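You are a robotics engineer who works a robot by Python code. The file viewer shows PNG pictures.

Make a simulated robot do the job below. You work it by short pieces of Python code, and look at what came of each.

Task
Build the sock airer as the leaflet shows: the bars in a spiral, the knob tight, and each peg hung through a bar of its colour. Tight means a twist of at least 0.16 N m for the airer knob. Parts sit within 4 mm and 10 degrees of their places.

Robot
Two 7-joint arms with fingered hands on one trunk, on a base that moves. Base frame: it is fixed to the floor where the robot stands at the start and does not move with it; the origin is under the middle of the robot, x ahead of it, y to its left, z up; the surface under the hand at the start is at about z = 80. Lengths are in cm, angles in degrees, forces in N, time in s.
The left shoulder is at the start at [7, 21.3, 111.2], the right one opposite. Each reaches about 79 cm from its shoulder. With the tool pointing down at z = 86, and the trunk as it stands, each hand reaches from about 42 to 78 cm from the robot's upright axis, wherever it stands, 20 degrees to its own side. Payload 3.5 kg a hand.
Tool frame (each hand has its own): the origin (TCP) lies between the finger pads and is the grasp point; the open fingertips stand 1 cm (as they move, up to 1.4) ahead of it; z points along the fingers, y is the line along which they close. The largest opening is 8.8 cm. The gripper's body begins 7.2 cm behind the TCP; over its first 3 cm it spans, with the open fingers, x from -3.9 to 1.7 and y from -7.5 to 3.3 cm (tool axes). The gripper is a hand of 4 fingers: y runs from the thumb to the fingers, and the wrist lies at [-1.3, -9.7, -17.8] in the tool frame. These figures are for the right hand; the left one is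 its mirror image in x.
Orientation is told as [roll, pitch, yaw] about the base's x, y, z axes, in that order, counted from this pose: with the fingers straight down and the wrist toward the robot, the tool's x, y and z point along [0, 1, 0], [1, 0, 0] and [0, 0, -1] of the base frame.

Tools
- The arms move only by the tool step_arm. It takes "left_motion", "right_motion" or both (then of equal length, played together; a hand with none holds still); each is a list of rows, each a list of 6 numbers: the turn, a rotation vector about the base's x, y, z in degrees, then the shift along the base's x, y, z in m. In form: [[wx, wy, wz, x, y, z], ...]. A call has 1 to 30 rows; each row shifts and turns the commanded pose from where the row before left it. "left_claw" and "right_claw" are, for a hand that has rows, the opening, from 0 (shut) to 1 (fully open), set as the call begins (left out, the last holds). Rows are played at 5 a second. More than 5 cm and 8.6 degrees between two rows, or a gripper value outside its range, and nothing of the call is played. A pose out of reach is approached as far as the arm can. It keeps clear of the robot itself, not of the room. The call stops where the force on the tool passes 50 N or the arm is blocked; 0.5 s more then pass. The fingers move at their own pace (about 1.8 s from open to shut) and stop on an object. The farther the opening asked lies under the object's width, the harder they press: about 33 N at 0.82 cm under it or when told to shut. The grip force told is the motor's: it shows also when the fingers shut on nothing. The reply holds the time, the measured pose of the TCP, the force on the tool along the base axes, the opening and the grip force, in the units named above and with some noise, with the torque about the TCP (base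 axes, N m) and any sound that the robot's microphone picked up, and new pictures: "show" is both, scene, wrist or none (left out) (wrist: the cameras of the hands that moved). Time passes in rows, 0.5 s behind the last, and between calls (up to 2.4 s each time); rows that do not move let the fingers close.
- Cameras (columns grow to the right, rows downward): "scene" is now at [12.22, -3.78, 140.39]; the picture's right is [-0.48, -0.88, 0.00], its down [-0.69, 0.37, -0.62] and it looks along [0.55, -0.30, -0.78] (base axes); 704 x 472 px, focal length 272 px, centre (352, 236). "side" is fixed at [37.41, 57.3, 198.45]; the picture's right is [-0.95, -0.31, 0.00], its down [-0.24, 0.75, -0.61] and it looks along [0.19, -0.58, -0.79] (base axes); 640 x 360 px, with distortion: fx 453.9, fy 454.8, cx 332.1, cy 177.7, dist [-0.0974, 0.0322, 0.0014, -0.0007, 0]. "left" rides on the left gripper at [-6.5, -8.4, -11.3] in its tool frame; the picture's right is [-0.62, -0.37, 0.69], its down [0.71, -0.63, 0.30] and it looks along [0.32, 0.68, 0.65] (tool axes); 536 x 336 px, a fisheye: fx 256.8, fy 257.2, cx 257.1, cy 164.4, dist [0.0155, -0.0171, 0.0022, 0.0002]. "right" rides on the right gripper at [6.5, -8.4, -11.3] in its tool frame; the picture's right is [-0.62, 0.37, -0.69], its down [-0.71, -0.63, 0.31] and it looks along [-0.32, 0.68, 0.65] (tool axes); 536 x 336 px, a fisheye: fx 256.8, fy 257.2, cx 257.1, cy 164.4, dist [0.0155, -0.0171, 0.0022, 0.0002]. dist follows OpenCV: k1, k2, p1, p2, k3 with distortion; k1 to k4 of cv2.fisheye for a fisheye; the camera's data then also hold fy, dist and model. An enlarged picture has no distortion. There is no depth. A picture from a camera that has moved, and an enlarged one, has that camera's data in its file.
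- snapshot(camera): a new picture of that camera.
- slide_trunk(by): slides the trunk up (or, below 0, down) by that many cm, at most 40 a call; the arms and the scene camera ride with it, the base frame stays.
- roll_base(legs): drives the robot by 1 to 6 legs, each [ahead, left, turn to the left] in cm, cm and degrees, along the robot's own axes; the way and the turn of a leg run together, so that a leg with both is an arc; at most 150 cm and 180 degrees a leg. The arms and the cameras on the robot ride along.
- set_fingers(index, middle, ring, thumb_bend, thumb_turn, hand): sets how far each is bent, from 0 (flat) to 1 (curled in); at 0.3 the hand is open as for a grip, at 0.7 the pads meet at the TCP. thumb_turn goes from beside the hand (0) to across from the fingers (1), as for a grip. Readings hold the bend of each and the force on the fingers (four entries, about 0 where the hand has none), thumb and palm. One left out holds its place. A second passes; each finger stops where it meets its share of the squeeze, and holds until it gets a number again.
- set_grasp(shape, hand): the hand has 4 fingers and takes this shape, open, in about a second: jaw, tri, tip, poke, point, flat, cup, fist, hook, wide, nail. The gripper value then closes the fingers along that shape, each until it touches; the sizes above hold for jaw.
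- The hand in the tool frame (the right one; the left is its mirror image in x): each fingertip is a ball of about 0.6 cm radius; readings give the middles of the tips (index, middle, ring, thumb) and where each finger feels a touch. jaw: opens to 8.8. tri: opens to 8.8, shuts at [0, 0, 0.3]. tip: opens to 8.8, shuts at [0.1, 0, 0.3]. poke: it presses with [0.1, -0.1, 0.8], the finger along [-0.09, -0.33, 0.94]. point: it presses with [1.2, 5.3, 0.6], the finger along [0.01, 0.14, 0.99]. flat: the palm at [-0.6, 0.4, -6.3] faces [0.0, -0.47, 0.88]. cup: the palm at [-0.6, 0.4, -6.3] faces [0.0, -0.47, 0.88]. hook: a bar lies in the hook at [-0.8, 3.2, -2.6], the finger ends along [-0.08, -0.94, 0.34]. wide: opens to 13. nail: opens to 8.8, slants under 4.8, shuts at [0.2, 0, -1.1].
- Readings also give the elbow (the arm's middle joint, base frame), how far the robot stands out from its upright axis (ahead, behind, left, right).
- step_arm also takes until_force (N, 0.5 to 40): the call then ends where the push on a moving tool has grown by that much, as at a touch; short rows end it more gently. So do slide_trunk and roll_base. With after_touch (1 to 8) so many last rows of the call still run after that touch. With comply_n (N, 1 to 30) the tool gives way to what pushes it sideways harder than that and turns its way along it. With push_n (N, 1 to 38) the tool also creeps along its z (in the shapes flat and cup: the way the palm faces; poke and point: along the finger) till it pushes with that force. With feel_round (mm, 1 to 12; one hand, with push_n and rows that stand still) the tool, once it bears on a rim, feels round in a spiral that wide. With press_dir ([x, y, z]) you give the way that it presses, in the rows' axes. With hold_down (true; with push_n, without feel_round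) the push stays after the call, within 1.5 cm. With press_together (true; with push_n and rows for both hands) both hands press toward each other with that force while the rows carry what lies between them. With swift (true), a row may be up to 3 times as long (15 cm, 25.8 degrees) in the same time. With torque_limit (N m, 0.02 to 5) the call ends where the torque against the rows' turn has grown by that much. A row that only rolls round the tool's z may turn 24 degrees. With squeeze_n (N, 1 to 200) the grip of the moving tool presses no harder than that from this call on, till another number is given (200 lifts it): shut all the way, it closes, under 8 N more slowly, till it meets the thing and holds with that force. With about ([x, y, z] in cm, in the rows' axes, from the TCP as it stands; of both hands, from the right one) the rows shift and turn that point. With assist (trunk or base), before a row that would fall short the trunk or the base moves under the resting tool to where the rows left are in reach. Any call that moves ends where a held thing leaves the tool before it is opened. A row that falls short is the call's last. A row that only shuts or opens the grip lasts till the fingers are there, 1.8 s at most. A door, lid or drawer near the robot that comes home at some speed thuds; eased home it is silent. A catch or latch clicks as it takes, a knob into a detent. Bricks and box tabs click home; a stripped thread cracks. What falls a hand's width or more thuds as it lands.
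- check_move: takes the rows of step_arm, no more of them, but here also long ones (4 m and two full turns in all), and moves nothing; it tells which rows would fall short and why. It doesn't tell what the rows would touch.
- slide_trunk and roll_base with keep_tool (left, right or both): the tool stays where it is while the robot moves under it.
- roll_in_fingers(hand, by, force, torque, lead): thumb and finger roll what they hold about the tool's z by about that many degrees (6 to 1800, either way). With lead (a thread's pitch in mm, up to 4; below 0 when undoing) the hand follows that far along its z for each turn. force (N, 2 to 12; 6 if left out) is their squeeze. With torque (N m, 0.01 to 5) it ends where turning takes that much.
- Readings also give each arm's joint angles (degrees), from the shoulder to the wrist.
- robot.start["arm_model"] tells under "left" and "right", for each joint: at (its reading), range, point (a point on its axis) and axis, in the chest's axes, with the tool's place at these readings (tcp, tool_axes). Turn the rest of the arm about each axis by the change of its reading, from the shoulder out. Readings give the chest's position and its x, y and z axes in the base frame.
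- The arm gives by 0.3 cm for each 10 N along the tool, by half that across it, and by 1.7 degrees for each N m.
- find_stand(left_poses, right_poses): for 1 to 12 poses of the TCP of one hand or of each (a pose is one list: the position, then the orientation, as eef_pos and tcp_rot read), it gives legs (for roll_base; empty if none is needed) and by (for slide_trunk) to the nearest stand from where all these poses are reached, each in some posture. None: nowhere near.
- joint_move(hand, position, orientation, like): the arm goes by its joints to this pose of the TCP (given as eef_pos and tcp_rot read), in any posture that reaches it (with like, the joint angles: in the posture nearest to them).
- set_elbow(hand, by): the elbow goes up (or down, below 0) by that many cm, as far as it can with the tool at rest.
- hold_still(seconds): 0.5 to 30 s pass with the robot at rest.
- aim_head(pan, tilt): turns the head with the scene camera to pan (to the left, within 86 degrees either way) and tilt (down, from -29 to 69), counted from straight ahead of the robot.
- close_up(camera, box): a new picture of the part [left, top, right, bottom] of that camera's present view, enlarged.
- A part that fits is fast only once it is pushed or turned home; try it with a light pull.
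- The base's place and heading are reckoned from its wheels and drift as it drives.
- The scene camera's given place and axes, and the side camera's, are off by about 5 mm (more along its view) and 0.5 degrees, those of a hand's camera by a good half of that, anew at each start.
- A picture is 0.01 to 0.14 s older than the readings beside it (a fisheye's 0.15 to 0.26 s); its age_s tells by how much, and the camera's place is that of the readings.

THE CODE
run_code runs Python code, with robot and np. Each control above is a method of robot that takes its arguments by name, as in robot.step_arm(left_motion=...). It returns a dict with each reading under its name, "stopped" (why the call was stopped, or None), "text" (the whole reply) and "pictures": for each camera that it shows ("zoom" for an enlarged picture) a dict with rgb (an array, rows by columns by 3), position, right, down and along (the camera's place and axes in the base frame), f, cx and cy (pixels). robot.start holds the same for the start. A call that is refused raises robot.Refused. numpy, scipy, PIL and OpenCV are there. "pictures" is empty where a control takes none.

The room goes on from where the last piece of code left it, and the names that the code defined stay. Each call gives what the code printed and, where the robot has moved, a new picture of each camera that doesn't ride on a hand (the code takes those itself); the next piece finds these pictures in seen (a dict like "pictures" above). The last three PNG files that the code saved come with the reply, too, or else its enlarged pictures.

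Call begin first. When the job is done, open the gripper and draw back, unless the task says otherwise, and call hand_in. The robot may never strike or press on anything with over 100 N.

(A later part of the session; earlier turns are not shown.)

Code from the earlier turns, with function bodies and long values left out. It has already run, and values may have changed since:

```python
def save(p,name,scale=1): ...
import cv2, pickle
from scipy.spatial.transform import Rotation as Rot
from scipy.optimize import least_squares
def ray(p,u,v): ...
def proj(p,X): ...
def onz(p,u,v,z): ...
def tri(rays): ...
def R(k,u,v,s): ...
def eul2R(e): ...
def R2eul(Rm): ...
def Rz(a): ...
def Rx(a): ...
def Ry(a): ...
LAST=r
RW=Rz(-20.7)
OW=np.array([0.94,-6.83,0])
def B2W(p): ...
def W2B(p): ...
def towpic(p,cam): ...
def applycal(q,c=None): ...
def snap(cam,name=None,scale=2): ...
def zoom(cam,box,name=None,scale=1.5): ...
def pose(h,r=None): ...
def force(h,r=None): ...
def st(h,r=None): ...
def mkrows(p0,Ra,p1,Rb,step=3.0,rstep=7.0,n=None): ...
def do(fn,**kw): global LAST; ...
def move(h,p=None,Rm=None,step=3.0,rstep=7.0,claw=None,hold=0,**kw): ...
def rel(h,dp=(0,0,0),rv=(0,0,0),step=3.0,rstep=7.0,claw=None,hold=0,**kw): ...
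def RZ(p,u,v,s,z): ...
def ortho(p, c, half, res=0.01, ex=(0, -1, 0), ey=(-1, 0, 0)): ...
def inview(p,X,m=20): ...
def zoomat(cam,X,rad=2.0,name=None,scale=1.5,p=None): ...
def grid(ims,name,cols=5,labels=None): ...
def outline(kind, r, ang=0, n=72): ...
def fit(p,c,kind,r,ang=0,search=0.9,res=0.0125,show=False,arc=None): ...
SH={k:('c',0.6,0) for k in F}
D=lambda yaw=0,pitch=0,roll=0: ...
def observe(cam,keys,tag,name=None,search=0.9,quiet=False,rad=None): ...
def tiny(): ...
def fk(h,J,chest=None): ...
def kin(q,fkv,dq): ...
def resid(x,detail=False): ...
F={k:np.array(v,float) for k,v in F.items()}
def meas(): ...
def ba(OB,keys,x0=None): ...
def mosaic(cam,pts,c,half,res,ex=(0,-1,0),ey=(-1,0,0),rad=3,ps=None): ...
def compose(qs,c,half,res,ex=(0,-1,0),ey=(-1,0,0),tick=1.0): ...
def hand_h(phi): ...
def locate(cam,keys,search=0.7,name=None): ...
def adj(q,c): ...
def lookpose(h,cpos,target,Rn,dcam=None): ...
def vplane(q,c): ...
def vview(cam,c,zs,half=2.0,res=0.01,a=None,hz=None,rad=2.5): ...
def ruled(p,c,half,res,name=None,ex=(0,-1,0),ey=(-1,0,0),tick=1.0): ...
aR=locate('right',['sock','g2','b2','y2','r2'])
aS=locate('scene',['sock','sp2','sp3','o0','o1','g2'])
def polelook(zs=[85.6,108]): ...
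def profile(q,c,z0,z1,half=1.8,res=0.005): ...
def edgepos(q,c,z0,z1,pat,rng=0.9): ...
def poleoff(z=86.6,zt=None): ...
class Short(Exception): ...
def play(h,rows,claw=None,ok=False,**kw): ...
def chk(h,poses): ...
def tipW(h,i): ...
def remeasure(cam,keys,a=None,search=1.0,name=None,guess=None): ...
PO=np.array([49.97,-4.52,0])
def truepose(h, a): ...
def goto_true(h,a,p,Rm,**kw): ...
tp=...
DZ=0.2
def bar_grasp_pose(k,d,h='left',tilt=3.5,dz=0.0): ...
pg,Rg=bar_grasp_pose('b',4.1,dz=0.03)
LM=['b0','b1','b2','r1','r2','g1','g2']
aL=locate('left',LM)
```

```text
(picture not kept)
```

```python
import io,contextlib
def quiet(fn,*a,**k):
    with contextlib.redirect_stdout(io.StringIO()): return fn(*a,**k)
def servo(h,pg,Rg,LM,tol=0.07,n=5,gain=0.8):
    for i in range(n+1):
        a=quiet(locate,h,LM); tp,tR=truepose(h,a); e=pg-tp
        if (abs(e[2])<tol and np.linalg.norm(e[:2])<1.6*tol) or i==n: break
        rel(h,e*gain,step=0.3,hold=1)
    print('servo',i,'err',e,'rot',Rot.from_matrix(Rg@tR.T).as_rotvec(degrees=True)); return a
servo('left',pg,Rg,LM)
rel('left',claw=0,hold=8,squeeze_n=6); st('left'); print(LAST.get('left_touch'),LAST['left_fingertips'])
p0,Rm=pose('left'); zoomat('left',p0+[0,-1.5,0],rad=5,name='a.png');
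```

```text
servo 5 err [ 0.1   0.15 -0.16] rot [-0.14 -0.35 -0.06]
left pos [56.17 31.35 82.78] eul [-3.4  0.2 -9.4] F [-0.1  0.1  0.8] T [-0.04  0.02 -0.02] gap 1.84 grip 5.8 ff [2.8, 2.8, 1.1, 0.0, 6.5, 0.1] | stop: None
   > left joints allow a turn about the tool's z of: [100.0, -160.0]
[[-0.67, 1.11, 0.33], [0.89, 0.92, 0.42], [2.21, 0.75, 0.1], [0.0, -1.38, 0.32]] [[-0.48, 1.48, 0.32], [0.95, 1.3, 0.24], [2.25, 1.21, 0.01], [-0.04, -1.86, 0.27]]
at 217 s; pictures: scene, side, a.png
```

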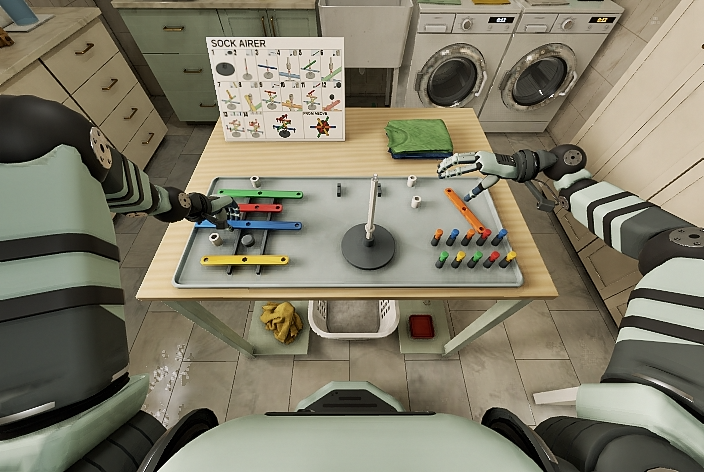

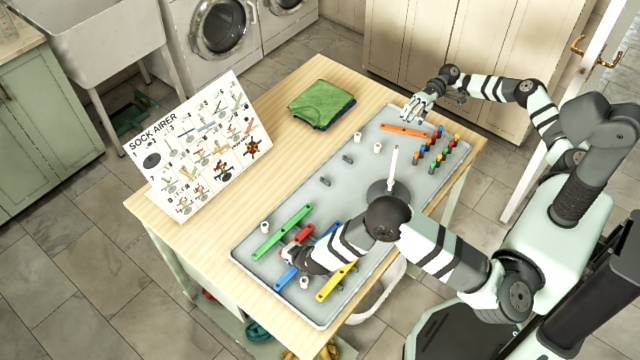

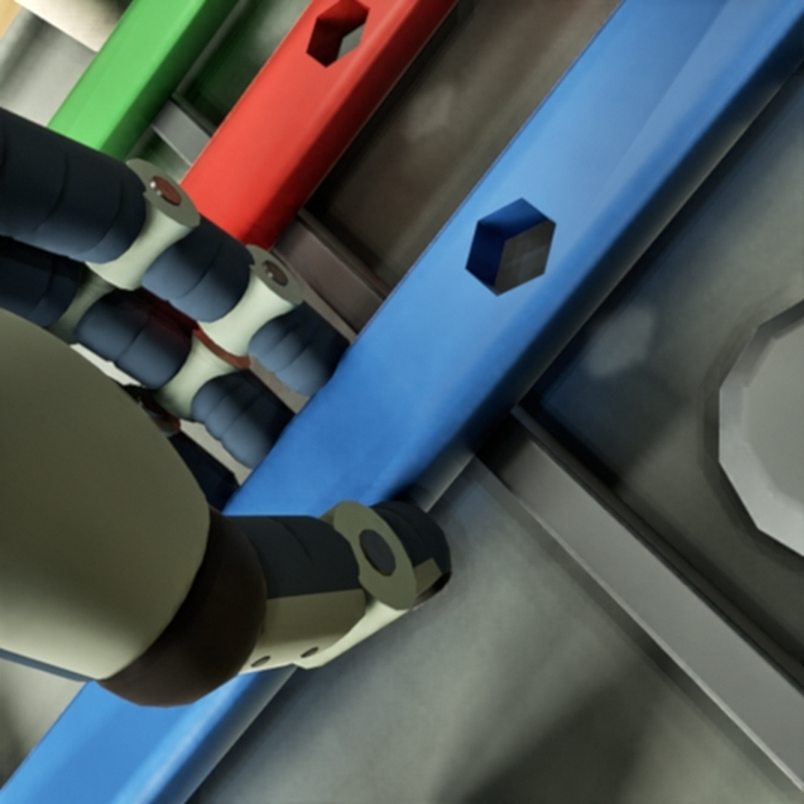

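```python
rel('left',claw=0,hold=4,squeeze_n=12); st('left'); print(LAST.get('left_touch'))
t=LAST.get('left_touch')
if t[3] and t[3][2]>-0.2:
    rel('left',(0,0,2),step=0.4,hold=3); st('left'); print(LAST.get('left_touch'),LAST['left_mean force'])
zoomat('scene',[55,26,84],rad=10,name='a.png');
```

```text
left pos [56.16 31.36 82.75] eul [-3.4  0.3 -9.4] F [ 0.9 -0.6  0. ] T [-0.04 -0.01 -0.01] gap 1.86 grip 11.9 ff [6.2, 4.8, 1.9, 0.0, 12.8, 0.0] | stop: None
   > left joints allow a turn about the tool's z of: [100.0, -160.0]
[[-0.54, 1.07, 0.29], [0.77, 0.96, 0.31], [2.25, 0.62, -0.03], [0.04, -1.45, 0.24]]
left pos [56.13 31.29 84.65] eul [-3.4  0.3 -9.4] F [-1.3  0.4 -0.9] T [ 0.02 -0.02 -0.01] gap 1.86 grip 11.8 ff [6.1, 4.7, 1.9, 0.1, 12.7, 0.0] | stop: None
   > left joints allow a turn about the tool's z of: [80.0, -160.0]
[[-0.61, 1.12, 0.23], [0.81, 0.88, 0.34], [2.29, 0.67, -0.03], [0.05, -1.36, 0.16]] [0.27, -0.06, -0.51]
at 220 s; pictures: scene, side, a.png
```

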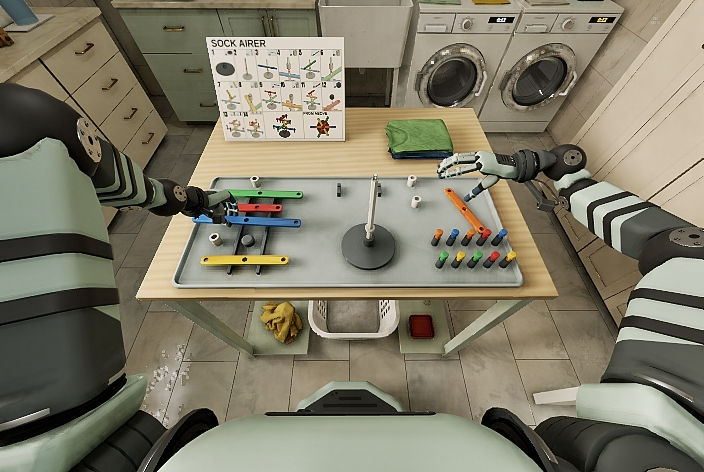

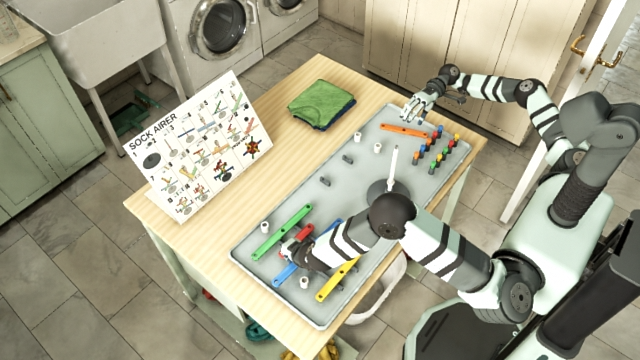

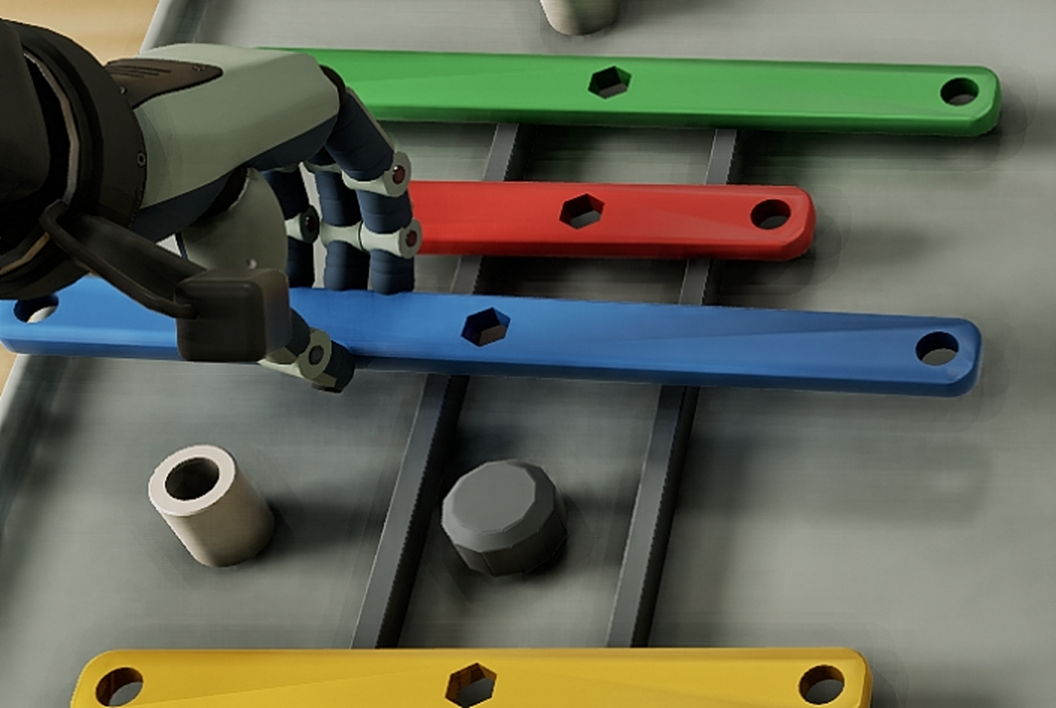

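```python
HL={'b':13.0,'g':11.2,'y':9.4,'o':7.6,'r':5.8}
def m_circle(c,r,n=40,a0=0,a1=360):
    t=np.radians(np.linspace(a0,a1,n,endpoint=False)); return np.c_[c[0]+r*np.cos(t),c[1]+r*np.sin(t),np.full(n,c[2])],np.c_[-np.sin(t),np.cos(t),np.zeros(n)]
def m_hex(c,r,ang=0,n=48):
    Ps,Ns=outline('h',r,ang,n); return np.c_[Ps+np.array(c[:2]),np.full(len(Ps),c[2])],np.c_[-Ns[:,1],Ns[:,0],np.zeros(len(Ps))]
def cat(*ms): return np.vstack([m[0] for m in ms]),np.vstack([m[1] for m in ms])
def barmodel(k): return cat(m_hex([0,0,0],0.617),m_circle([0,HL[k],0],0.6),m_circle([0,-HL[k],0],0.6))
def prep(p):
    if 'gx' not in p:
        g=cv2.GaussianBlur(p['rgb'].astype(np.float32),(0,0),1.0); p['gx']=cv2.Sobel(g,cv2.CV_32F,1,0)/8; p['gy']=cv2.Sobel(g,cv2.CV_32F,0,1)/8
    return p
def edges(p,X,T,w):
    prep(p); H,W=p['rgb'].shape[:2]
    uv=proj(p,X); t=proj(p,X+0.01*T)-uv; t/=np.linalg.norm(t,axis=1)[:,None]+1e-12; n=np.c_[-t[:,1],t[:,0]]
    sc=p['f']/((X-p['position'])@p['along'])   # px per cm
    s=np.linspace(-1,1,41)[None,:]*np.maximum(w*sc,2.0)[:,None]; Q=uv[:,None]+s[...,None]*n[:,None]
    ins=(sc>0)&(Q[...,0].min(1)>3)&(Q[...,0].max(1)<W-3)&(Q[...,1].min(1)>3)&(Q[...,1].max(1)<H-3)
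    Qf=(Q-0.5).astype(np.float32); a=cv2.remap(p['gx'],Qf[...,0],Qf[...,1],cv2.INTER_CUBIC); b=cv2.remap(p['gy'],Qf[...,0],Qf[...,1],cv2.INTER_CUBIC)
    Dn=np.linalg.norm(a*n[:,None,0,None]+b*n[:,None,1,None],axis=2); Dt=np.linalg.norm(a*t[:,None,0,None]+b*t[:,None,1,None],axis=2)
    S=Dn-1.0*Dt; k=S.argmax(1); i=np.arange(len(k)); ok=ins&(k>0)&(k<40)&(S[i,k]>2.0)
    return Q[i,k],n,sc,ok,ins
def posefit(pics,model,p0,Ra,sig=(1,1,1,5,5,5),ws=(0.1,0.06,0.035,0.025),name=None):
    x=np.zeros(6); p0=np.array(p0,float)
    def XT(x,p):
        Rm=Rot.from_rotvec(np.radians(x[3:])).as_matrix()@Ra; c=p0+x[:3]
        Pm,Tm=model((p['position']-c)@Rm) if callable(model) else model
        return Pm@Rm.T+c,Tm@Rm.T
    for w in ws:
        E=[edges(p,*XT(x,p),w) for p in pics]
        def rs(x):
            return np.concatenate([(((proj(p,XT(x,p)[0])-Q)*n).sum(1)/sc)[ok]/0.01 for p,(Q,n,sc,ok,ins) in zip(pics,E)]+[x/np.array(sig)])
        o=least_squares(rs,x,loss='cauchy',f_scale=max(1,w/0.04)); x=o.x
    inl=[]; ims=[]
    for p,(Q,n,sc,ok,ins) in zip(pics,E):
        uv=proj(p,XT(x,p)[0]); e=((uv-Q)*n).sum(1)/sc; g=ok&(abs(e)<0.02); inl.append('%s %d/%d'%(p['cam'][0],g.sum(),ins.sum()))
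        if name and ins.any():
            c=uv[ins].mean(0); hw=max(np.abs(uv[ins]-c).max()*1.5,30); s=150/hw
            im=cv2.warpAffine(p['rgb'].astype(np.uint8),np.array([[s,0,150-s*(c[0]-.5)],[0,s,150-s*(c[1]-.5)]]),(300,300),flags=cv2.INTER_CUBIC)
            for (u,v),gg in zip(uv[ins],g[ins]): cv2.circle(im,(int(round((u-c[0])*s+150)),int(round((v-c[1])*s+150))),1,(255,0,255) if gg else (255,255,0),-1)
            ims.append(im)
    if name and ims: grid(ims,name,5)
    try: sd=np.sqrt(np.diag(np.linalg.inv(o.jac.T@o.jac)))
    except Exception: sd=np.full(6,9.)
    return p0+x[:3],Rot.from_rotvec(np.radians(x[3:])).as_matrix()@Ra,inl,sd
ADJ={'scene':aS,'left':np.zeros(6),'right':aR}
def measure_bar(k,c,yaw,cams,search=0.8,name=None,verbose=True,Rg=None):
    Rg=Rz(yaw) if Rg is None else Rg; c=np.array(c,float); pics=[]; ob=[]
    for cam in cams:
        ps=snap(cam)
        for s in (0,1,-1):
            X=c+Rg@[0,s*HL[k],0]
            if not inview(ps,X): continue
            try: q=adj(zoomat(cam,X,p=ps,rad=search+0.9),ADJ[cam])
            except robot.Refused: continue
            if q['f']<400: continue
            o=fit(q,X,*(('h',0.617,yaw) if s==0 else ('c',0.6,0)),search=search+0.5*abs(s))
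            if o is not None and o['q']>0.6 and abs(o['r']-0.61)<0.06: ob.append((s,ray(q,*o['uv']),cam)); pics.append(q)
    def rs(x):
        Rm=Rot.from_rotvec(np.radians(x[3:])).as_matrix()@Rg; out=[]
        for s,(oo,d),_ in ob: v=c+x[:3]+Rm@[0,s*HL[k],0]-oo; out+=list((v-(v@d)*d)/0.02)
        return np.r_[out,x/np.array([1,1,.5,3,3,5])]
    x=least_squares(rs,np.zeros(6),loss='soft_l1').x
    c2,R2,inl,sd=posefit(pics,barmodel(k),c+x[:3],Rot.from_rotvec(np.radians(x[3:])).as_matrix()@Rg,name=name)
    e=Rot.from_matrix(R2).as_euler('xyz',degrees=True)
    if verbose: print('bar',k,c2,'eul',e.round(1),[(s,cm[0]) for s,_,cm in ob],inl,'sd',sd)
    return c2,R2
ADJ['left']=locate('left',['r1','r2','g1','g2','sp0','g0'])
cb,Rb=measure_bar('b',[56.1,27.3,84.3],-2,['left','scene'],name='a.png')
cb1,Rb1=measure_bar('b',cb,-2,['left'])
```

```text
locate left [('r1', [-0.04, 0.02]), ('r2', [-0.04, 0.01]), ('g1', [-0.01, 0.02]), ('sp0', [-0.04, 0.02])] adj [-0.02 -0.04  0.04 -0.02  0.06 -0.02] cost 1.0
bar b [55.89 27.23 84.28] eul [ 0.8 -0.8 -3. ] [(0, 'l'), (1, 'l'), (0, 's'), (1, 's'), (-1, 's')] ['l 48/48', 'l 37/40', 's 108/128', 's 70/88', 's 84/88'] sd [0.01 0.   0.01 0.02 0.18 0.02]
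bar b [55.82 27.24 84.38] eul [ 0.3 -0.8 -3.2] [(0, 'l'), (1, 'l')] ['l 48/48', 'l 33/40'] sd [0.03 0.   0.04 0.16 0.36 0.13]
at 220 s; pictures: a.png
```

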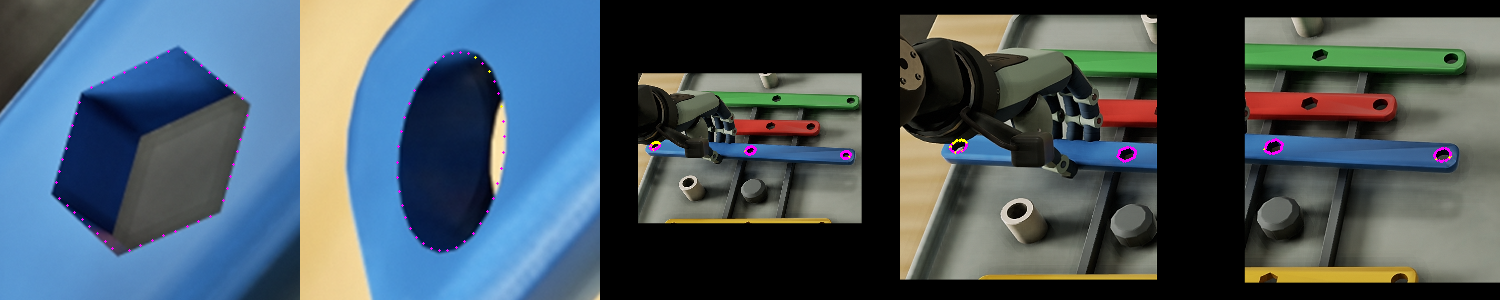

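```python
pT,RT=truepose('left',ADJ['left']); inh=(RT.T@(cb-pT),RT.T@Rb); print(inh[0])
def hand_for(inh,c,Rb): 
    Rm=Rb@inh[1].T; return np.array(c,float)-Rm@inh[0],Rm
rel('left',(0,0,12),step=1.5); 
do('slide_trunk',by=9); st('left'); st('right'); print(LAST['chest position'])
way=[hand_for(inh,[54,26,110],Rz(-30)),hand_for(inh,[52,14,110],Rz(-90)),hand_for(inh,PO+[0,0,108],Rz(-120)),hand_for(inh,PO+[0,0,98],Rz(-120)),hand_for(inh,PO+[0,0,89.6],Rz(-120))]
print(chk('left',way))
pr,Rr=lookpose('right',np.array([38,-32,124.]),[50,-4.5,102],Rz(60)@D(0,-10)); print(pr,R2eul(Rr)); print(chk('right',[(pr,Rr)]))
```

```text
[-4.    0.38  0.61]
left pos [ 56.14  31.3  105.5 ] eul [-3.5  0.4 -9.4] F [-0.1 -0.3  0.1] T [0.01 0.   0.  ] gap 1.82 grip 12.0 ff [5.3, 5.4, 1.9, 0.0, 12.5, 0.0] | stop: None
right pos [ 54.89 -22.64 106.82] eul [  2.2 -40.8  82.8] F [ 0.2  0.7 -0.4] T [ 0.   -0.01 -0.02] gap 8.77 grip 0.1 ff [0.0, 0.0, 0.0, 0.0, 0.1, 0.0] | stop: None
[1.11, -6.63, 120.1]
left hand would fall short: row 5 (row 5: the arm is stretched; short by 4.3 cm and 0.0 degrees; the last pose is in reach with the trunk moved by -5.0 cm; with assist the robot looks for a place from which the rows are in reach)
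[ 48.49 -24.26 115.6 ] [  3.54 -18.54  62.78]
every row is in reach
at 224 s; pictures: scene, side
```

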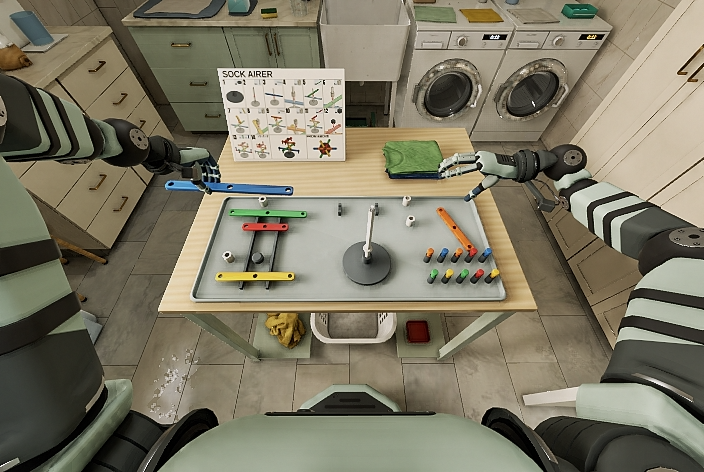

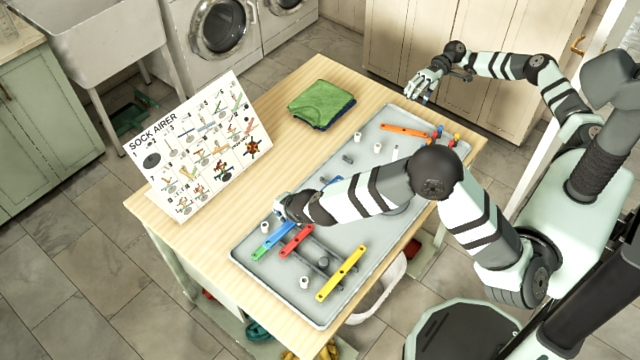

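```python
for yaw in (60,0,-60):
    way=[hand_for(inh,[54,20,110],Rz(yaw/2)),hand_for(inh,PO+[0,0,108],Rz(yaw)),hand_for(inh,PO+[0,0,98],Rz(yaw)),hand_for(inh,PO+[0,0,93],Rz(yaw)),hand_for(inh,PO+[0,0,89.6],Rz(yaw))]
    print(yaw,chk('left',way))
def bp(p,Rm): return [float(v) for v in np.r_[W2B(p),R2eul(RW@Rm)]]
for yaws in ([-120],[-120,-60,0],[60,0,-60]):
    print(yaws,robot.find_stand(left_poses=[bp(*hand_for(inh,PO+[0,0,z],Rz(y))) for y in yaws for z in (108,98,89.6)])['text'])
```

```text
60 left hand would fall short: row 2, 3, 4, 5 (row 2: the arm would meet the robot's body; short by 3.1 cm and 4.0 degrees; no clear posture reaches the last pose from here; it does with the base -10.0 cm ahead and 0.0 to the left; it does with the tool turned by [-8.0, 13.0, -1.0] degrees about the base axes; with assist the robot looks for a place from which the rows are in reach)
0 every row is in reach
-60 every row is in reach
[-120] legs: [[7.5, 0.0, 0.0], [0.0, 0.0, -15.0]]
by: 0.0
[-120, -60, 0] legs: [[7.5, 0.0, 0.0], [0.0, 0.0, -15.0]]
by: 0.0
[60, 0, -60] legs: [[0.0, -7.5, 0.0]]
by: 0.0
at 224 s; pictures: scene, side
```

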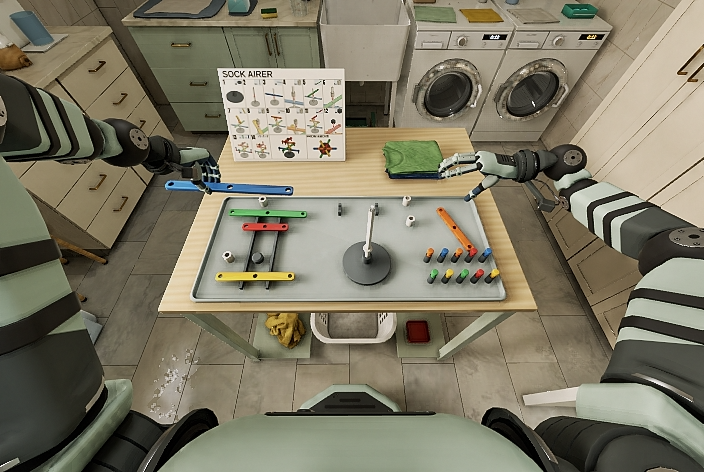

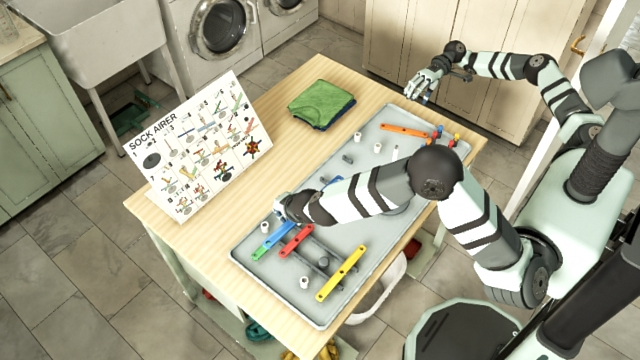

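```python
do('roll_base',legs=[[0,-8,0]]); print(LAST['robot x, y, heading']); st('left')
STATIC=['sp0','sp1','sp2','sp3','o0','o1','o2','y0','y1','y2','g0','g1','g2','r1']
def register(keys,search=1.2):
    global RW,OW
    ps=snap('scene'); ob=[]
    for k in keys:
        if not inview(ps,F[k]): continue
        q=zoomat('scene',F[k],p=ps); o=fit(q,F[k],*SH[k],search=search)
        if o is not None and o['q']>0.8 and abs(o['r']-SH[k][1])<0.04: ob.append((k,o['X'][:2]))
    A=np.array([x for _,x in ob]); B=np.array([F[k][:2] for k,_ in ob])
    s=least_squares(lambda x:(A@Rz(x[2])[:2,:2].T+x[:2]-B).ravel(),np.zeros(3),loss='soft_l1',f_scale=0.03); x=s.x
    print('register',len(ob),x,'res',np.abs(s.fun).max().round(3))
    RW=RW@Rz(-x[2]); OW=OW-RW@np.r_[x[:2],0]
register(STATIC); ADJ['scene']=locate('scene',STATIC); st('left'); tiny()
```

```text
[-2.01, -13.89, -20.7]
left pos [ 56.21  22.92 105.86] eul [-3.2  0.3 -9.7] F [-0.7 -0.1 -0.4] T [ 0.05 -0.02  0.04] gap 1.79 grip 12.2 ff [5.0, 5.5, 1.5, 0.0, 12.2, 0.2] | stop: None
register 14 [-0.02 -0.17  0.02] res 0.021
locate scene [('sp0', [0.0, -0.0]), ('sp1', [0.01, 0.0]), ('sp2', [0.01, 0.0]), ('sp3', [-0.0, 0.0]), ('o0', [-0.01, 0.01]), ('o1', [-0.0, 0.01]), ('o2', [0.01, 0.01]), ('y0', [-0.02, -0.01]), ('y1', [-0.01, -0.01]), ('y2', [-0.0, -0.01]), ('g0', [-0.0, -0.01]), ('g1', [0.0, -0.0]), ('g2', [-0.0, 0.0]), ('r1', [0.0, 0.01])] adj [-0.02 -0.03 -0.01 -0.02  0.02  0.  ] cost 2.9
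left pos [ 56.18  22.77 105.86] eul [-3.2  0.3 -9.7] F [-0.7 -0.1 -0.4] T [ 0.05 -0.02  0.04] gap 1.79 grip 12.2 ff [5.0, 5.5, 1.5, 0.0, 12.2, 0.2] | stop: None
at 225 s; pictures: scene, side, t.png
```

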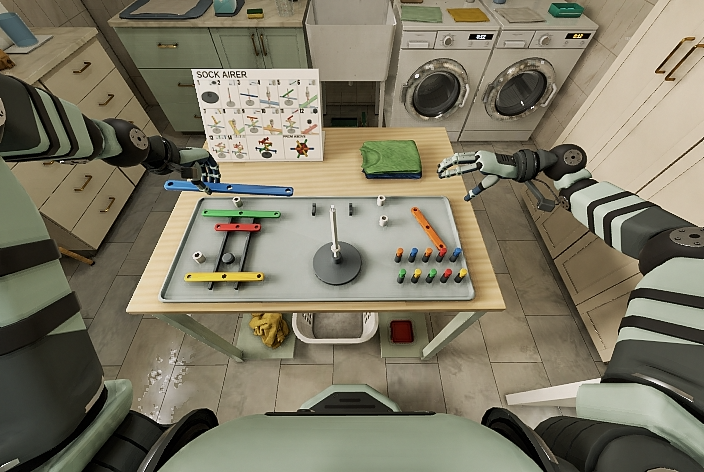

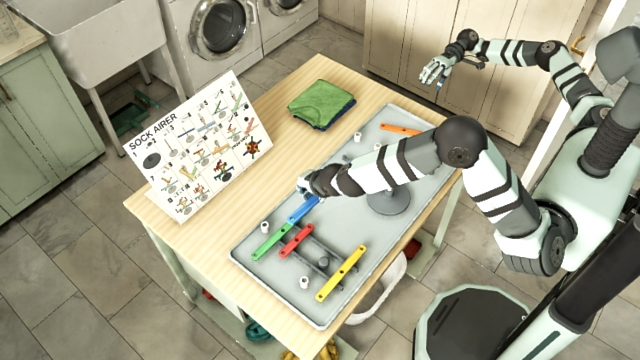

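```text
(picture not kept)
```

```python
for yaw in (60,0,-60,-120):
    way=[hand_for(inh,[54,16,110],Rz(yaw/2)),hand_for(inh,PO+[0,0,108],Rz(yaw)),hand_for(inh,PO+[0,0,98],Rz(yaw)),hand_for(inh,PO+[0,0,93],Rz(yaw)),hand_for(inh,PO+[0,0,89.6],Rz(yaw))]
    print(yaw,chk('left',way)[:150])
pr,Rr=lookpose('right',np.array([46,-33,125.]),[50,-4.5,101],Rz(70)@D(0,-10)); print(pr,R2eul(Rr)); print(chk('right',[(pr,Rr)]))
move('right',pr,Rr,hold=2,claw=0.5)
ADJ['right']=locate('right',STATIC)
def polemodel(cam_o):
    return cat(m_hex([0,0,0],0.59),m_circle([0,0,1.2],0.29))
def measure_pole(cams,guess,name=None):
    pics=[adj(zoomat(c,guess+[0,0,0.5],rad=1.8),ADJ[c]) for c in cams]
    c,Rm,inl,sd=posefit(pics,polemodel,guess,np.eye(3),sig=(1,1,1,.1,.1,5),ws=(0.12,0.08,0.05,0.03),name=name)
    print('pole',c,Rot.from_matrix(Rm).as_euler('xyz',degrees=True),inl,sd); return c,Rm
PT,RP=measure_pole(['scene','right'],np.array([49.98,-4.52,104.24]),'a.png'); snap('right','b.png',1.5);
```

```text
60 every row is in reach
0 every row is in reach
-60 every row is in reach
-120 every row is in reach
[ 53.89 -23.55 115.57] [  6.41 -14.7   75.12]
every row is in reach
locate right [('sp0', [0.12, -0.3]), ('sp1', [-0.0, -0.39]), ('sp2', [-0.13, -0.16]), ('sp3', [-0.07, -0.15]), ('y0', [0.1, -0.27]), ('y1', [0.12, -0.25]), ('y2', [0.11, -0.22]), ('g0', [0.04, -0.4]), ('g1', [0.02, -0.34]), ('g2', [-0.01, -0.29]), ('r1', [0.04, -0.32])] adj [ 0.07 -0.14 -0.07  0.08 -0.01 -0.14] cost 12.3
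pole [ 49.96  -4.52 104.29] [ 0.01 -0.83 -2.62] ['s 58/88', 'r 62/88'] [0.01 0.   0.   0.09 0.29 1.4 ]
at 228 s; pictures: scene, side, a.png, b.png
```

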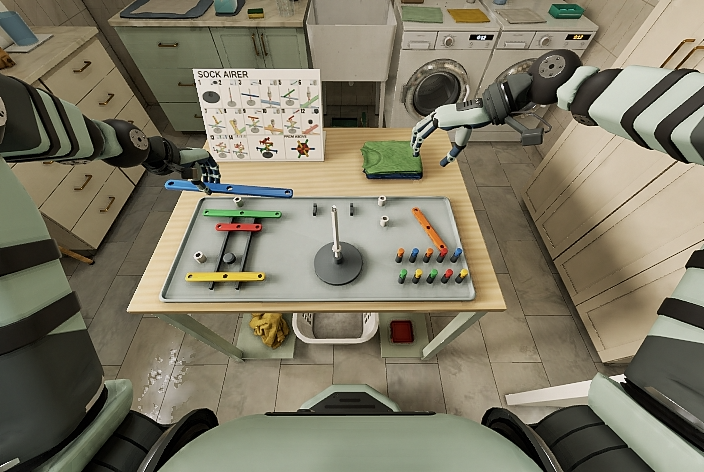

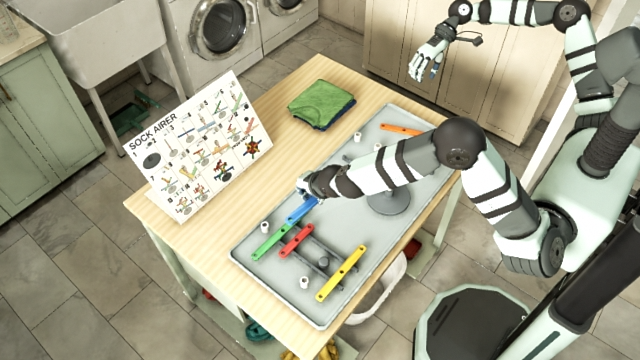

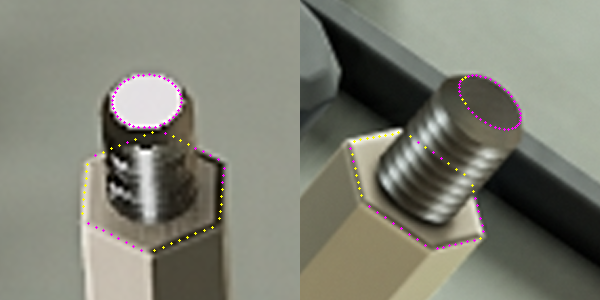

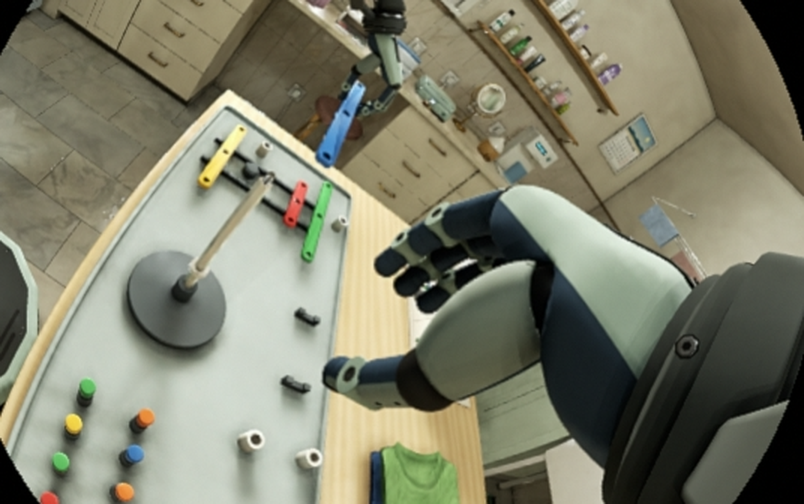

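```python
PT=np.array([49.96,-4.52,104.27]); PO=np.array([49.96,-4.52,0]); PYAW=-0.7
rel('left',(0,0,4),step=1.5)
move('left',*hand_for(inh,PO+[0,0,109.5],Rz(PYAW)),step=2); rel('left',(0,0,-2),step=0.5,hold=2); st('left')
def guess_from(h,inh):
    p,Rm=pose(h); return p+Rm@inh[0],Rm@inh[1]
def yawof(Rm): return np.degrees(np.arctan2(Rm[1,0],Rm[0,0]))
c,Rb=guess_from('left',inh)
cb,Rb=measure_bar('b',c,yawof(Rb),['scene','right'],name='a.png')
```

```text
left pos [ 50.14  -0.37 107.77] eul [-4.3  1.  -7. ] F [-0.6  0.1 -0.6] T [0.03 0.   0.03] gap 1.71 grip 12.3 ff [6.2, 5.9, 1.0, 0.0, 13.1, 0.0] | stop: None
   > left joints allow a turn about the tool's z of: [120.0, -20.0]
bar b [ 50.1   -4.39 107.16] eul [ 4.1 -0.8  2.3] [(0, 's'), (1, 's'), (-1, 's'), (-1, 'r')] ['s 44/48', 's 37/40', 's 36/40', 'r 4/40'] sd [0.01 0.   0.01 0.04 0.24 0.04]
at 234 s; pictures: scene, side, a.png
```

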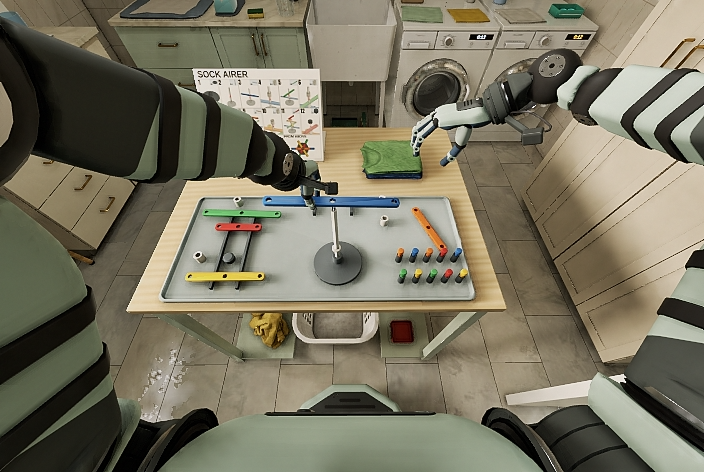

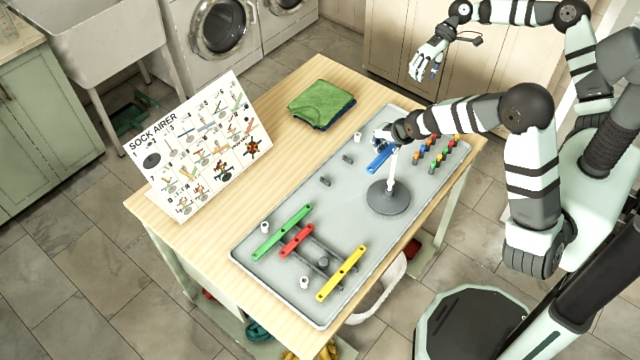

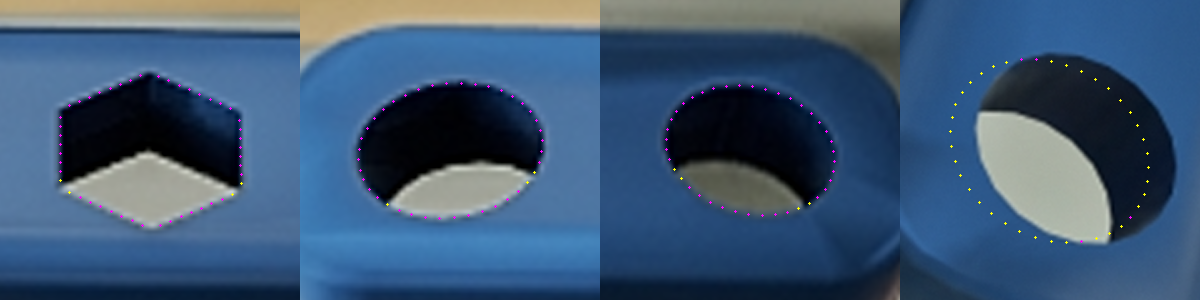

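```python
print(ADJ)
ADJ['right']=locate('right',STATIC); ADJ['scene']=locate('scene',STATIC); print(pose('right')[0])
cb,Rb=measure_bar('b',cb,2.3,['scene','right'],name='a.png',Rg=Rb)
snap('left','b.png',1.5); print(LAST.get('left_touch'))
zoomat('right',cb,rad=5,name='c.png');
```

```text
{'scene': array([-0.02, -0.03, -0.01, -0.02,  0.02,  0.  ]), 'left': array([-0.02, -0.04,  0.04, -0.02,  0.06, -0.02]), 'right': array([ 0.07, -0.14, -0.07,  0.08, -0.01, -0.14])}
locate right [('sp0', [0.11, 0.05]), ('sp1', [0.1, -0.04]), ('sp2', [0.01, -0.06]), ('sp3', [0.04, -0.06]), ('y0', [0.06, 0.06]), ('y1', [0.1, 0.02]), ('y2', [0.08, 0.01]), ('g0', [0.11, -0.01]), ('g1', [0.1, -0.03]), ('g2', [0.07, -0.05]), ('r1', [0.09, -0.01])] adj [-0.05 -0.12 -0.   -0.02 -0.   -0.11] cost 9.0
locate scene [('sp0', [-0.0, -0.0]), ('sp1', [-0.0, -0.01]), ('sp3', [-0.01, -0.01]), ('o0', [-0.02, 0.0]), ('o1', [-0.0, 0.0]), ('o2', [-0.01, 0.0]), ('y0', [-0.03, -0.01]), ('y1', [-0.02, -0.01]), ('y2', [-0.01, -0.01]), ('g0', [0.01, 0.0]), ('g1', [0.01, 0.0]), ('g2', [-0.01, -0.01]), ('r1', [-0.02, -0.0])] adj [-0.04 -0.05 -0.01 -0.03  0.03 -0.  ] cost 4.8
[ 54.04 -23.34 115.53]
bar b [ 50.13  -4.38 107.15] eul [ 4.2 -0.7  2.4] [(0, 's'), (1, 's'), (-1, 's'), (-1, 'r')] ['s 44/48', 's 37/40', 's 36/40', 'r 23/40'] sd [0.01 0.   0.01 0.04 0.24 0.04]
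[[-0.58, 1.14, 0.29], [0.82, 0.87, 0.3], [2.28, 0.65, 0.07], [-0.14, -1.39, 0.24]]
at 234 s; pictures: a.png, b.png, c.png
```

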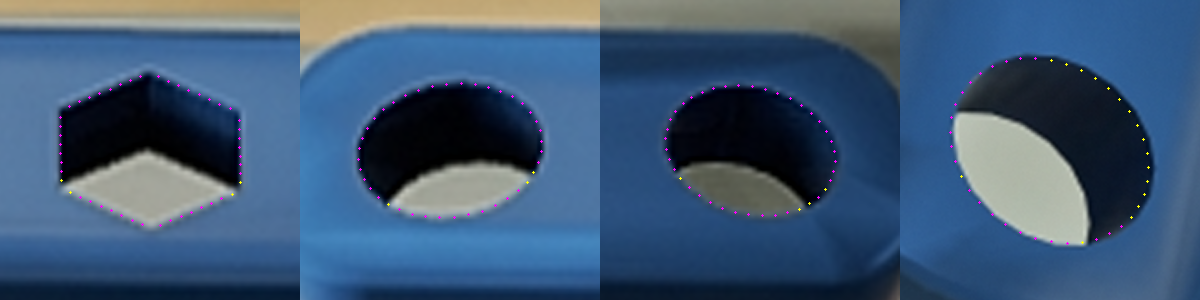

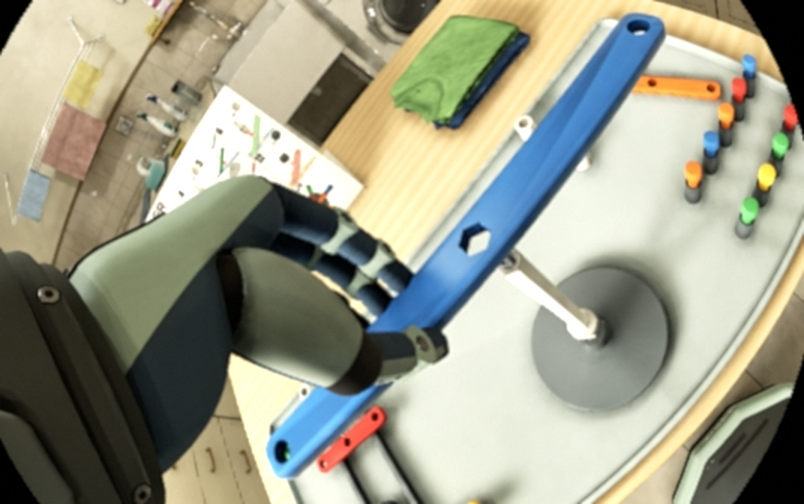

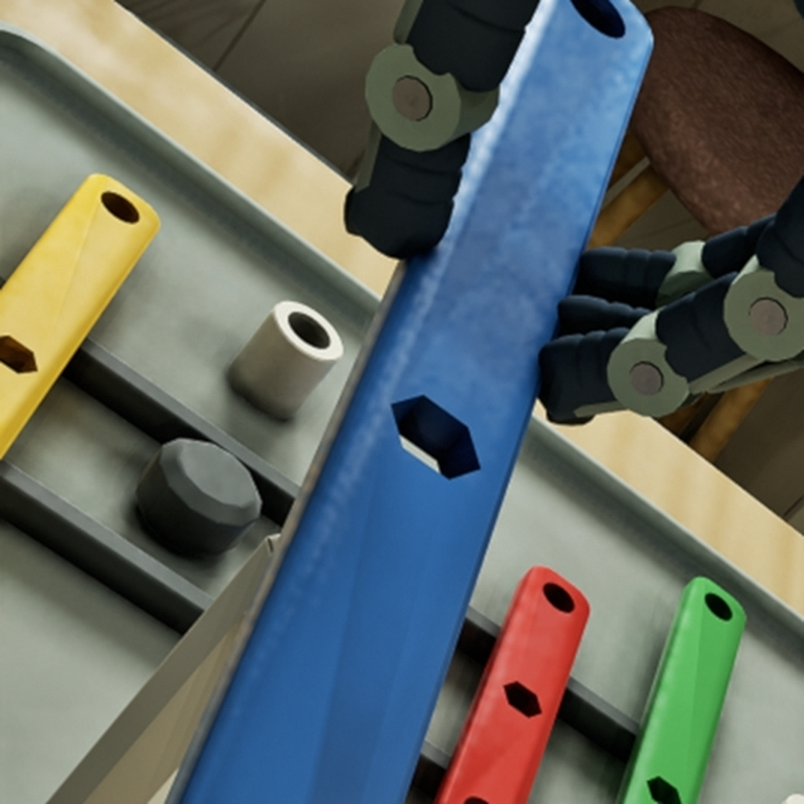

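```python
def relocate(cams,keys=None):
    for c in cams: ADJ[c]=quiet(locate,c,keys or LMK)
LMK=['sp3','sp2','o1','y2','g2','r1','y0']
def correct(h,cb,Rb,ct,Rt,gain=1.0,step=0.4,rstep=1.5,**kw):
    rv=Rot.from_matrix(Rt@Rb.T).as_rotvec()*gain; dR=Rot.from_rotvec(rv).as_matrix(); p,_=pose(h)
    dp=(np.array(ct)-cb)*gain+(dR@(p-cb)-(p-cb))
    rel(h,dp,np.degrees(rv),step=step,rstep=rstep,**kw); return cb+(np.array(ct)-cb)*gain,dR@Rb
def align_bar(h,k,cb,Rb,z,yaw,cams,tol=0.03,n=5,name=None,rtol=1.2):
    ct=np.r_[PT[:2],z]; Rt=Rz(yaw)
    for i in range(n):
        e=ct-cb; er=Rot.from_matrix(Rt@Rb.T).as_rotvec(degrees=True)
        eb=ct[:2]-(cb-Rb[:,2]*0.8)[:2]
        if np.linalg.norm(eb)<tol and abs(e[2])<0.2 and np.abs(er).max()<rtol: print('aligned',eb,er); return cb,Rb,True
        g,Rg=correct(h,cb,Rb,ct,Rt if np.abs(er).max()>rtol*0.6 else Rb,hold=1)
        relocate(cams); cb,Rb=measure_bar(k,g,yawof(Rg),cams,Rg=Rg,search=0.5,name=name)
    e=ct-cb; er=Rot.from_matrix(Rt@Rb.T).as_rotvec(degrees=True); eb=ct[:2]-(cb-Rb[:,2]*0.8)[:2]
    return cb,Rb,bool(np.linalg.norm(eb)<tol and abs(e[2])<0.2 and np.abs(er).max()<rtol)
cb,Rb,ok=align_bar('left','b',cb,Rb,106.7,PYAW,['scene','right'],tol=0.1,n=3); print(ok)
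if ok:
    cb,Rb,ok=align_bar('left','b',cb,Rb,105.35,PYAW,['scene','right'],tol=0.03,n=5,name='a.png'); print(ok)
st('left'); zoomat('left',cb,rad=2,name='b.png',scale=1);
```

```text
bar b [ 49.8   -4.45 106.71] eul [-0.6  4.4 -3.3] [(0, 's'), (1, 's'), (-1, 's'), (0, 'r'), (1, 'r'), (-1, 'r')] ['s 32/48', 's 21/40', 's 24/40', 'r 40/62', 'r 25/40', 'r 26/40'] sd [0.   0.   0.   0.02 0.27 0.01]
bar b [ 49.87  -4.56 106.73] eul [ 0.3 -4.2 -0.4] [(0, 's'), (1, 's'), (-1, 's'), (0, 'r'), (-1, 'r')] ['s 29/48', 's 37/40', 's 36/40', 'r 36/48', 'r 8/40'] sd [0.   0.   0.   0.03 0.27 0.02]
bar b [ 50.02  -4.5  106.74] eul [ 0.2  1.4 -1.1] [(0, 's'), (1, 's'), (-1, 's'), (0, 'r'), (1, 'r'), (-1, 'r')] ['s 16/48', 's 2/40', 's 29/40', 'r 48/48', 'r 40/40', 'r 25/40'] sd [0.   0.   0.   0.01 0.28 0.01]
False
left pos [ 50.32  -0.44 107.16] eul [-8.4  0.9 -8.1] F [ 0.   0.4 -0.6] T [ 0.02  0.02 -0.02] gap 1.7 grip 12.6 ff [5.7, 6.9, 1.1, 0.0, 13.6, 0.1] | stop: None
   > left joints allow a turn about the tool's z of: [120.0, -30.0]
at 238 s; pictures: scene, side, b.png
```

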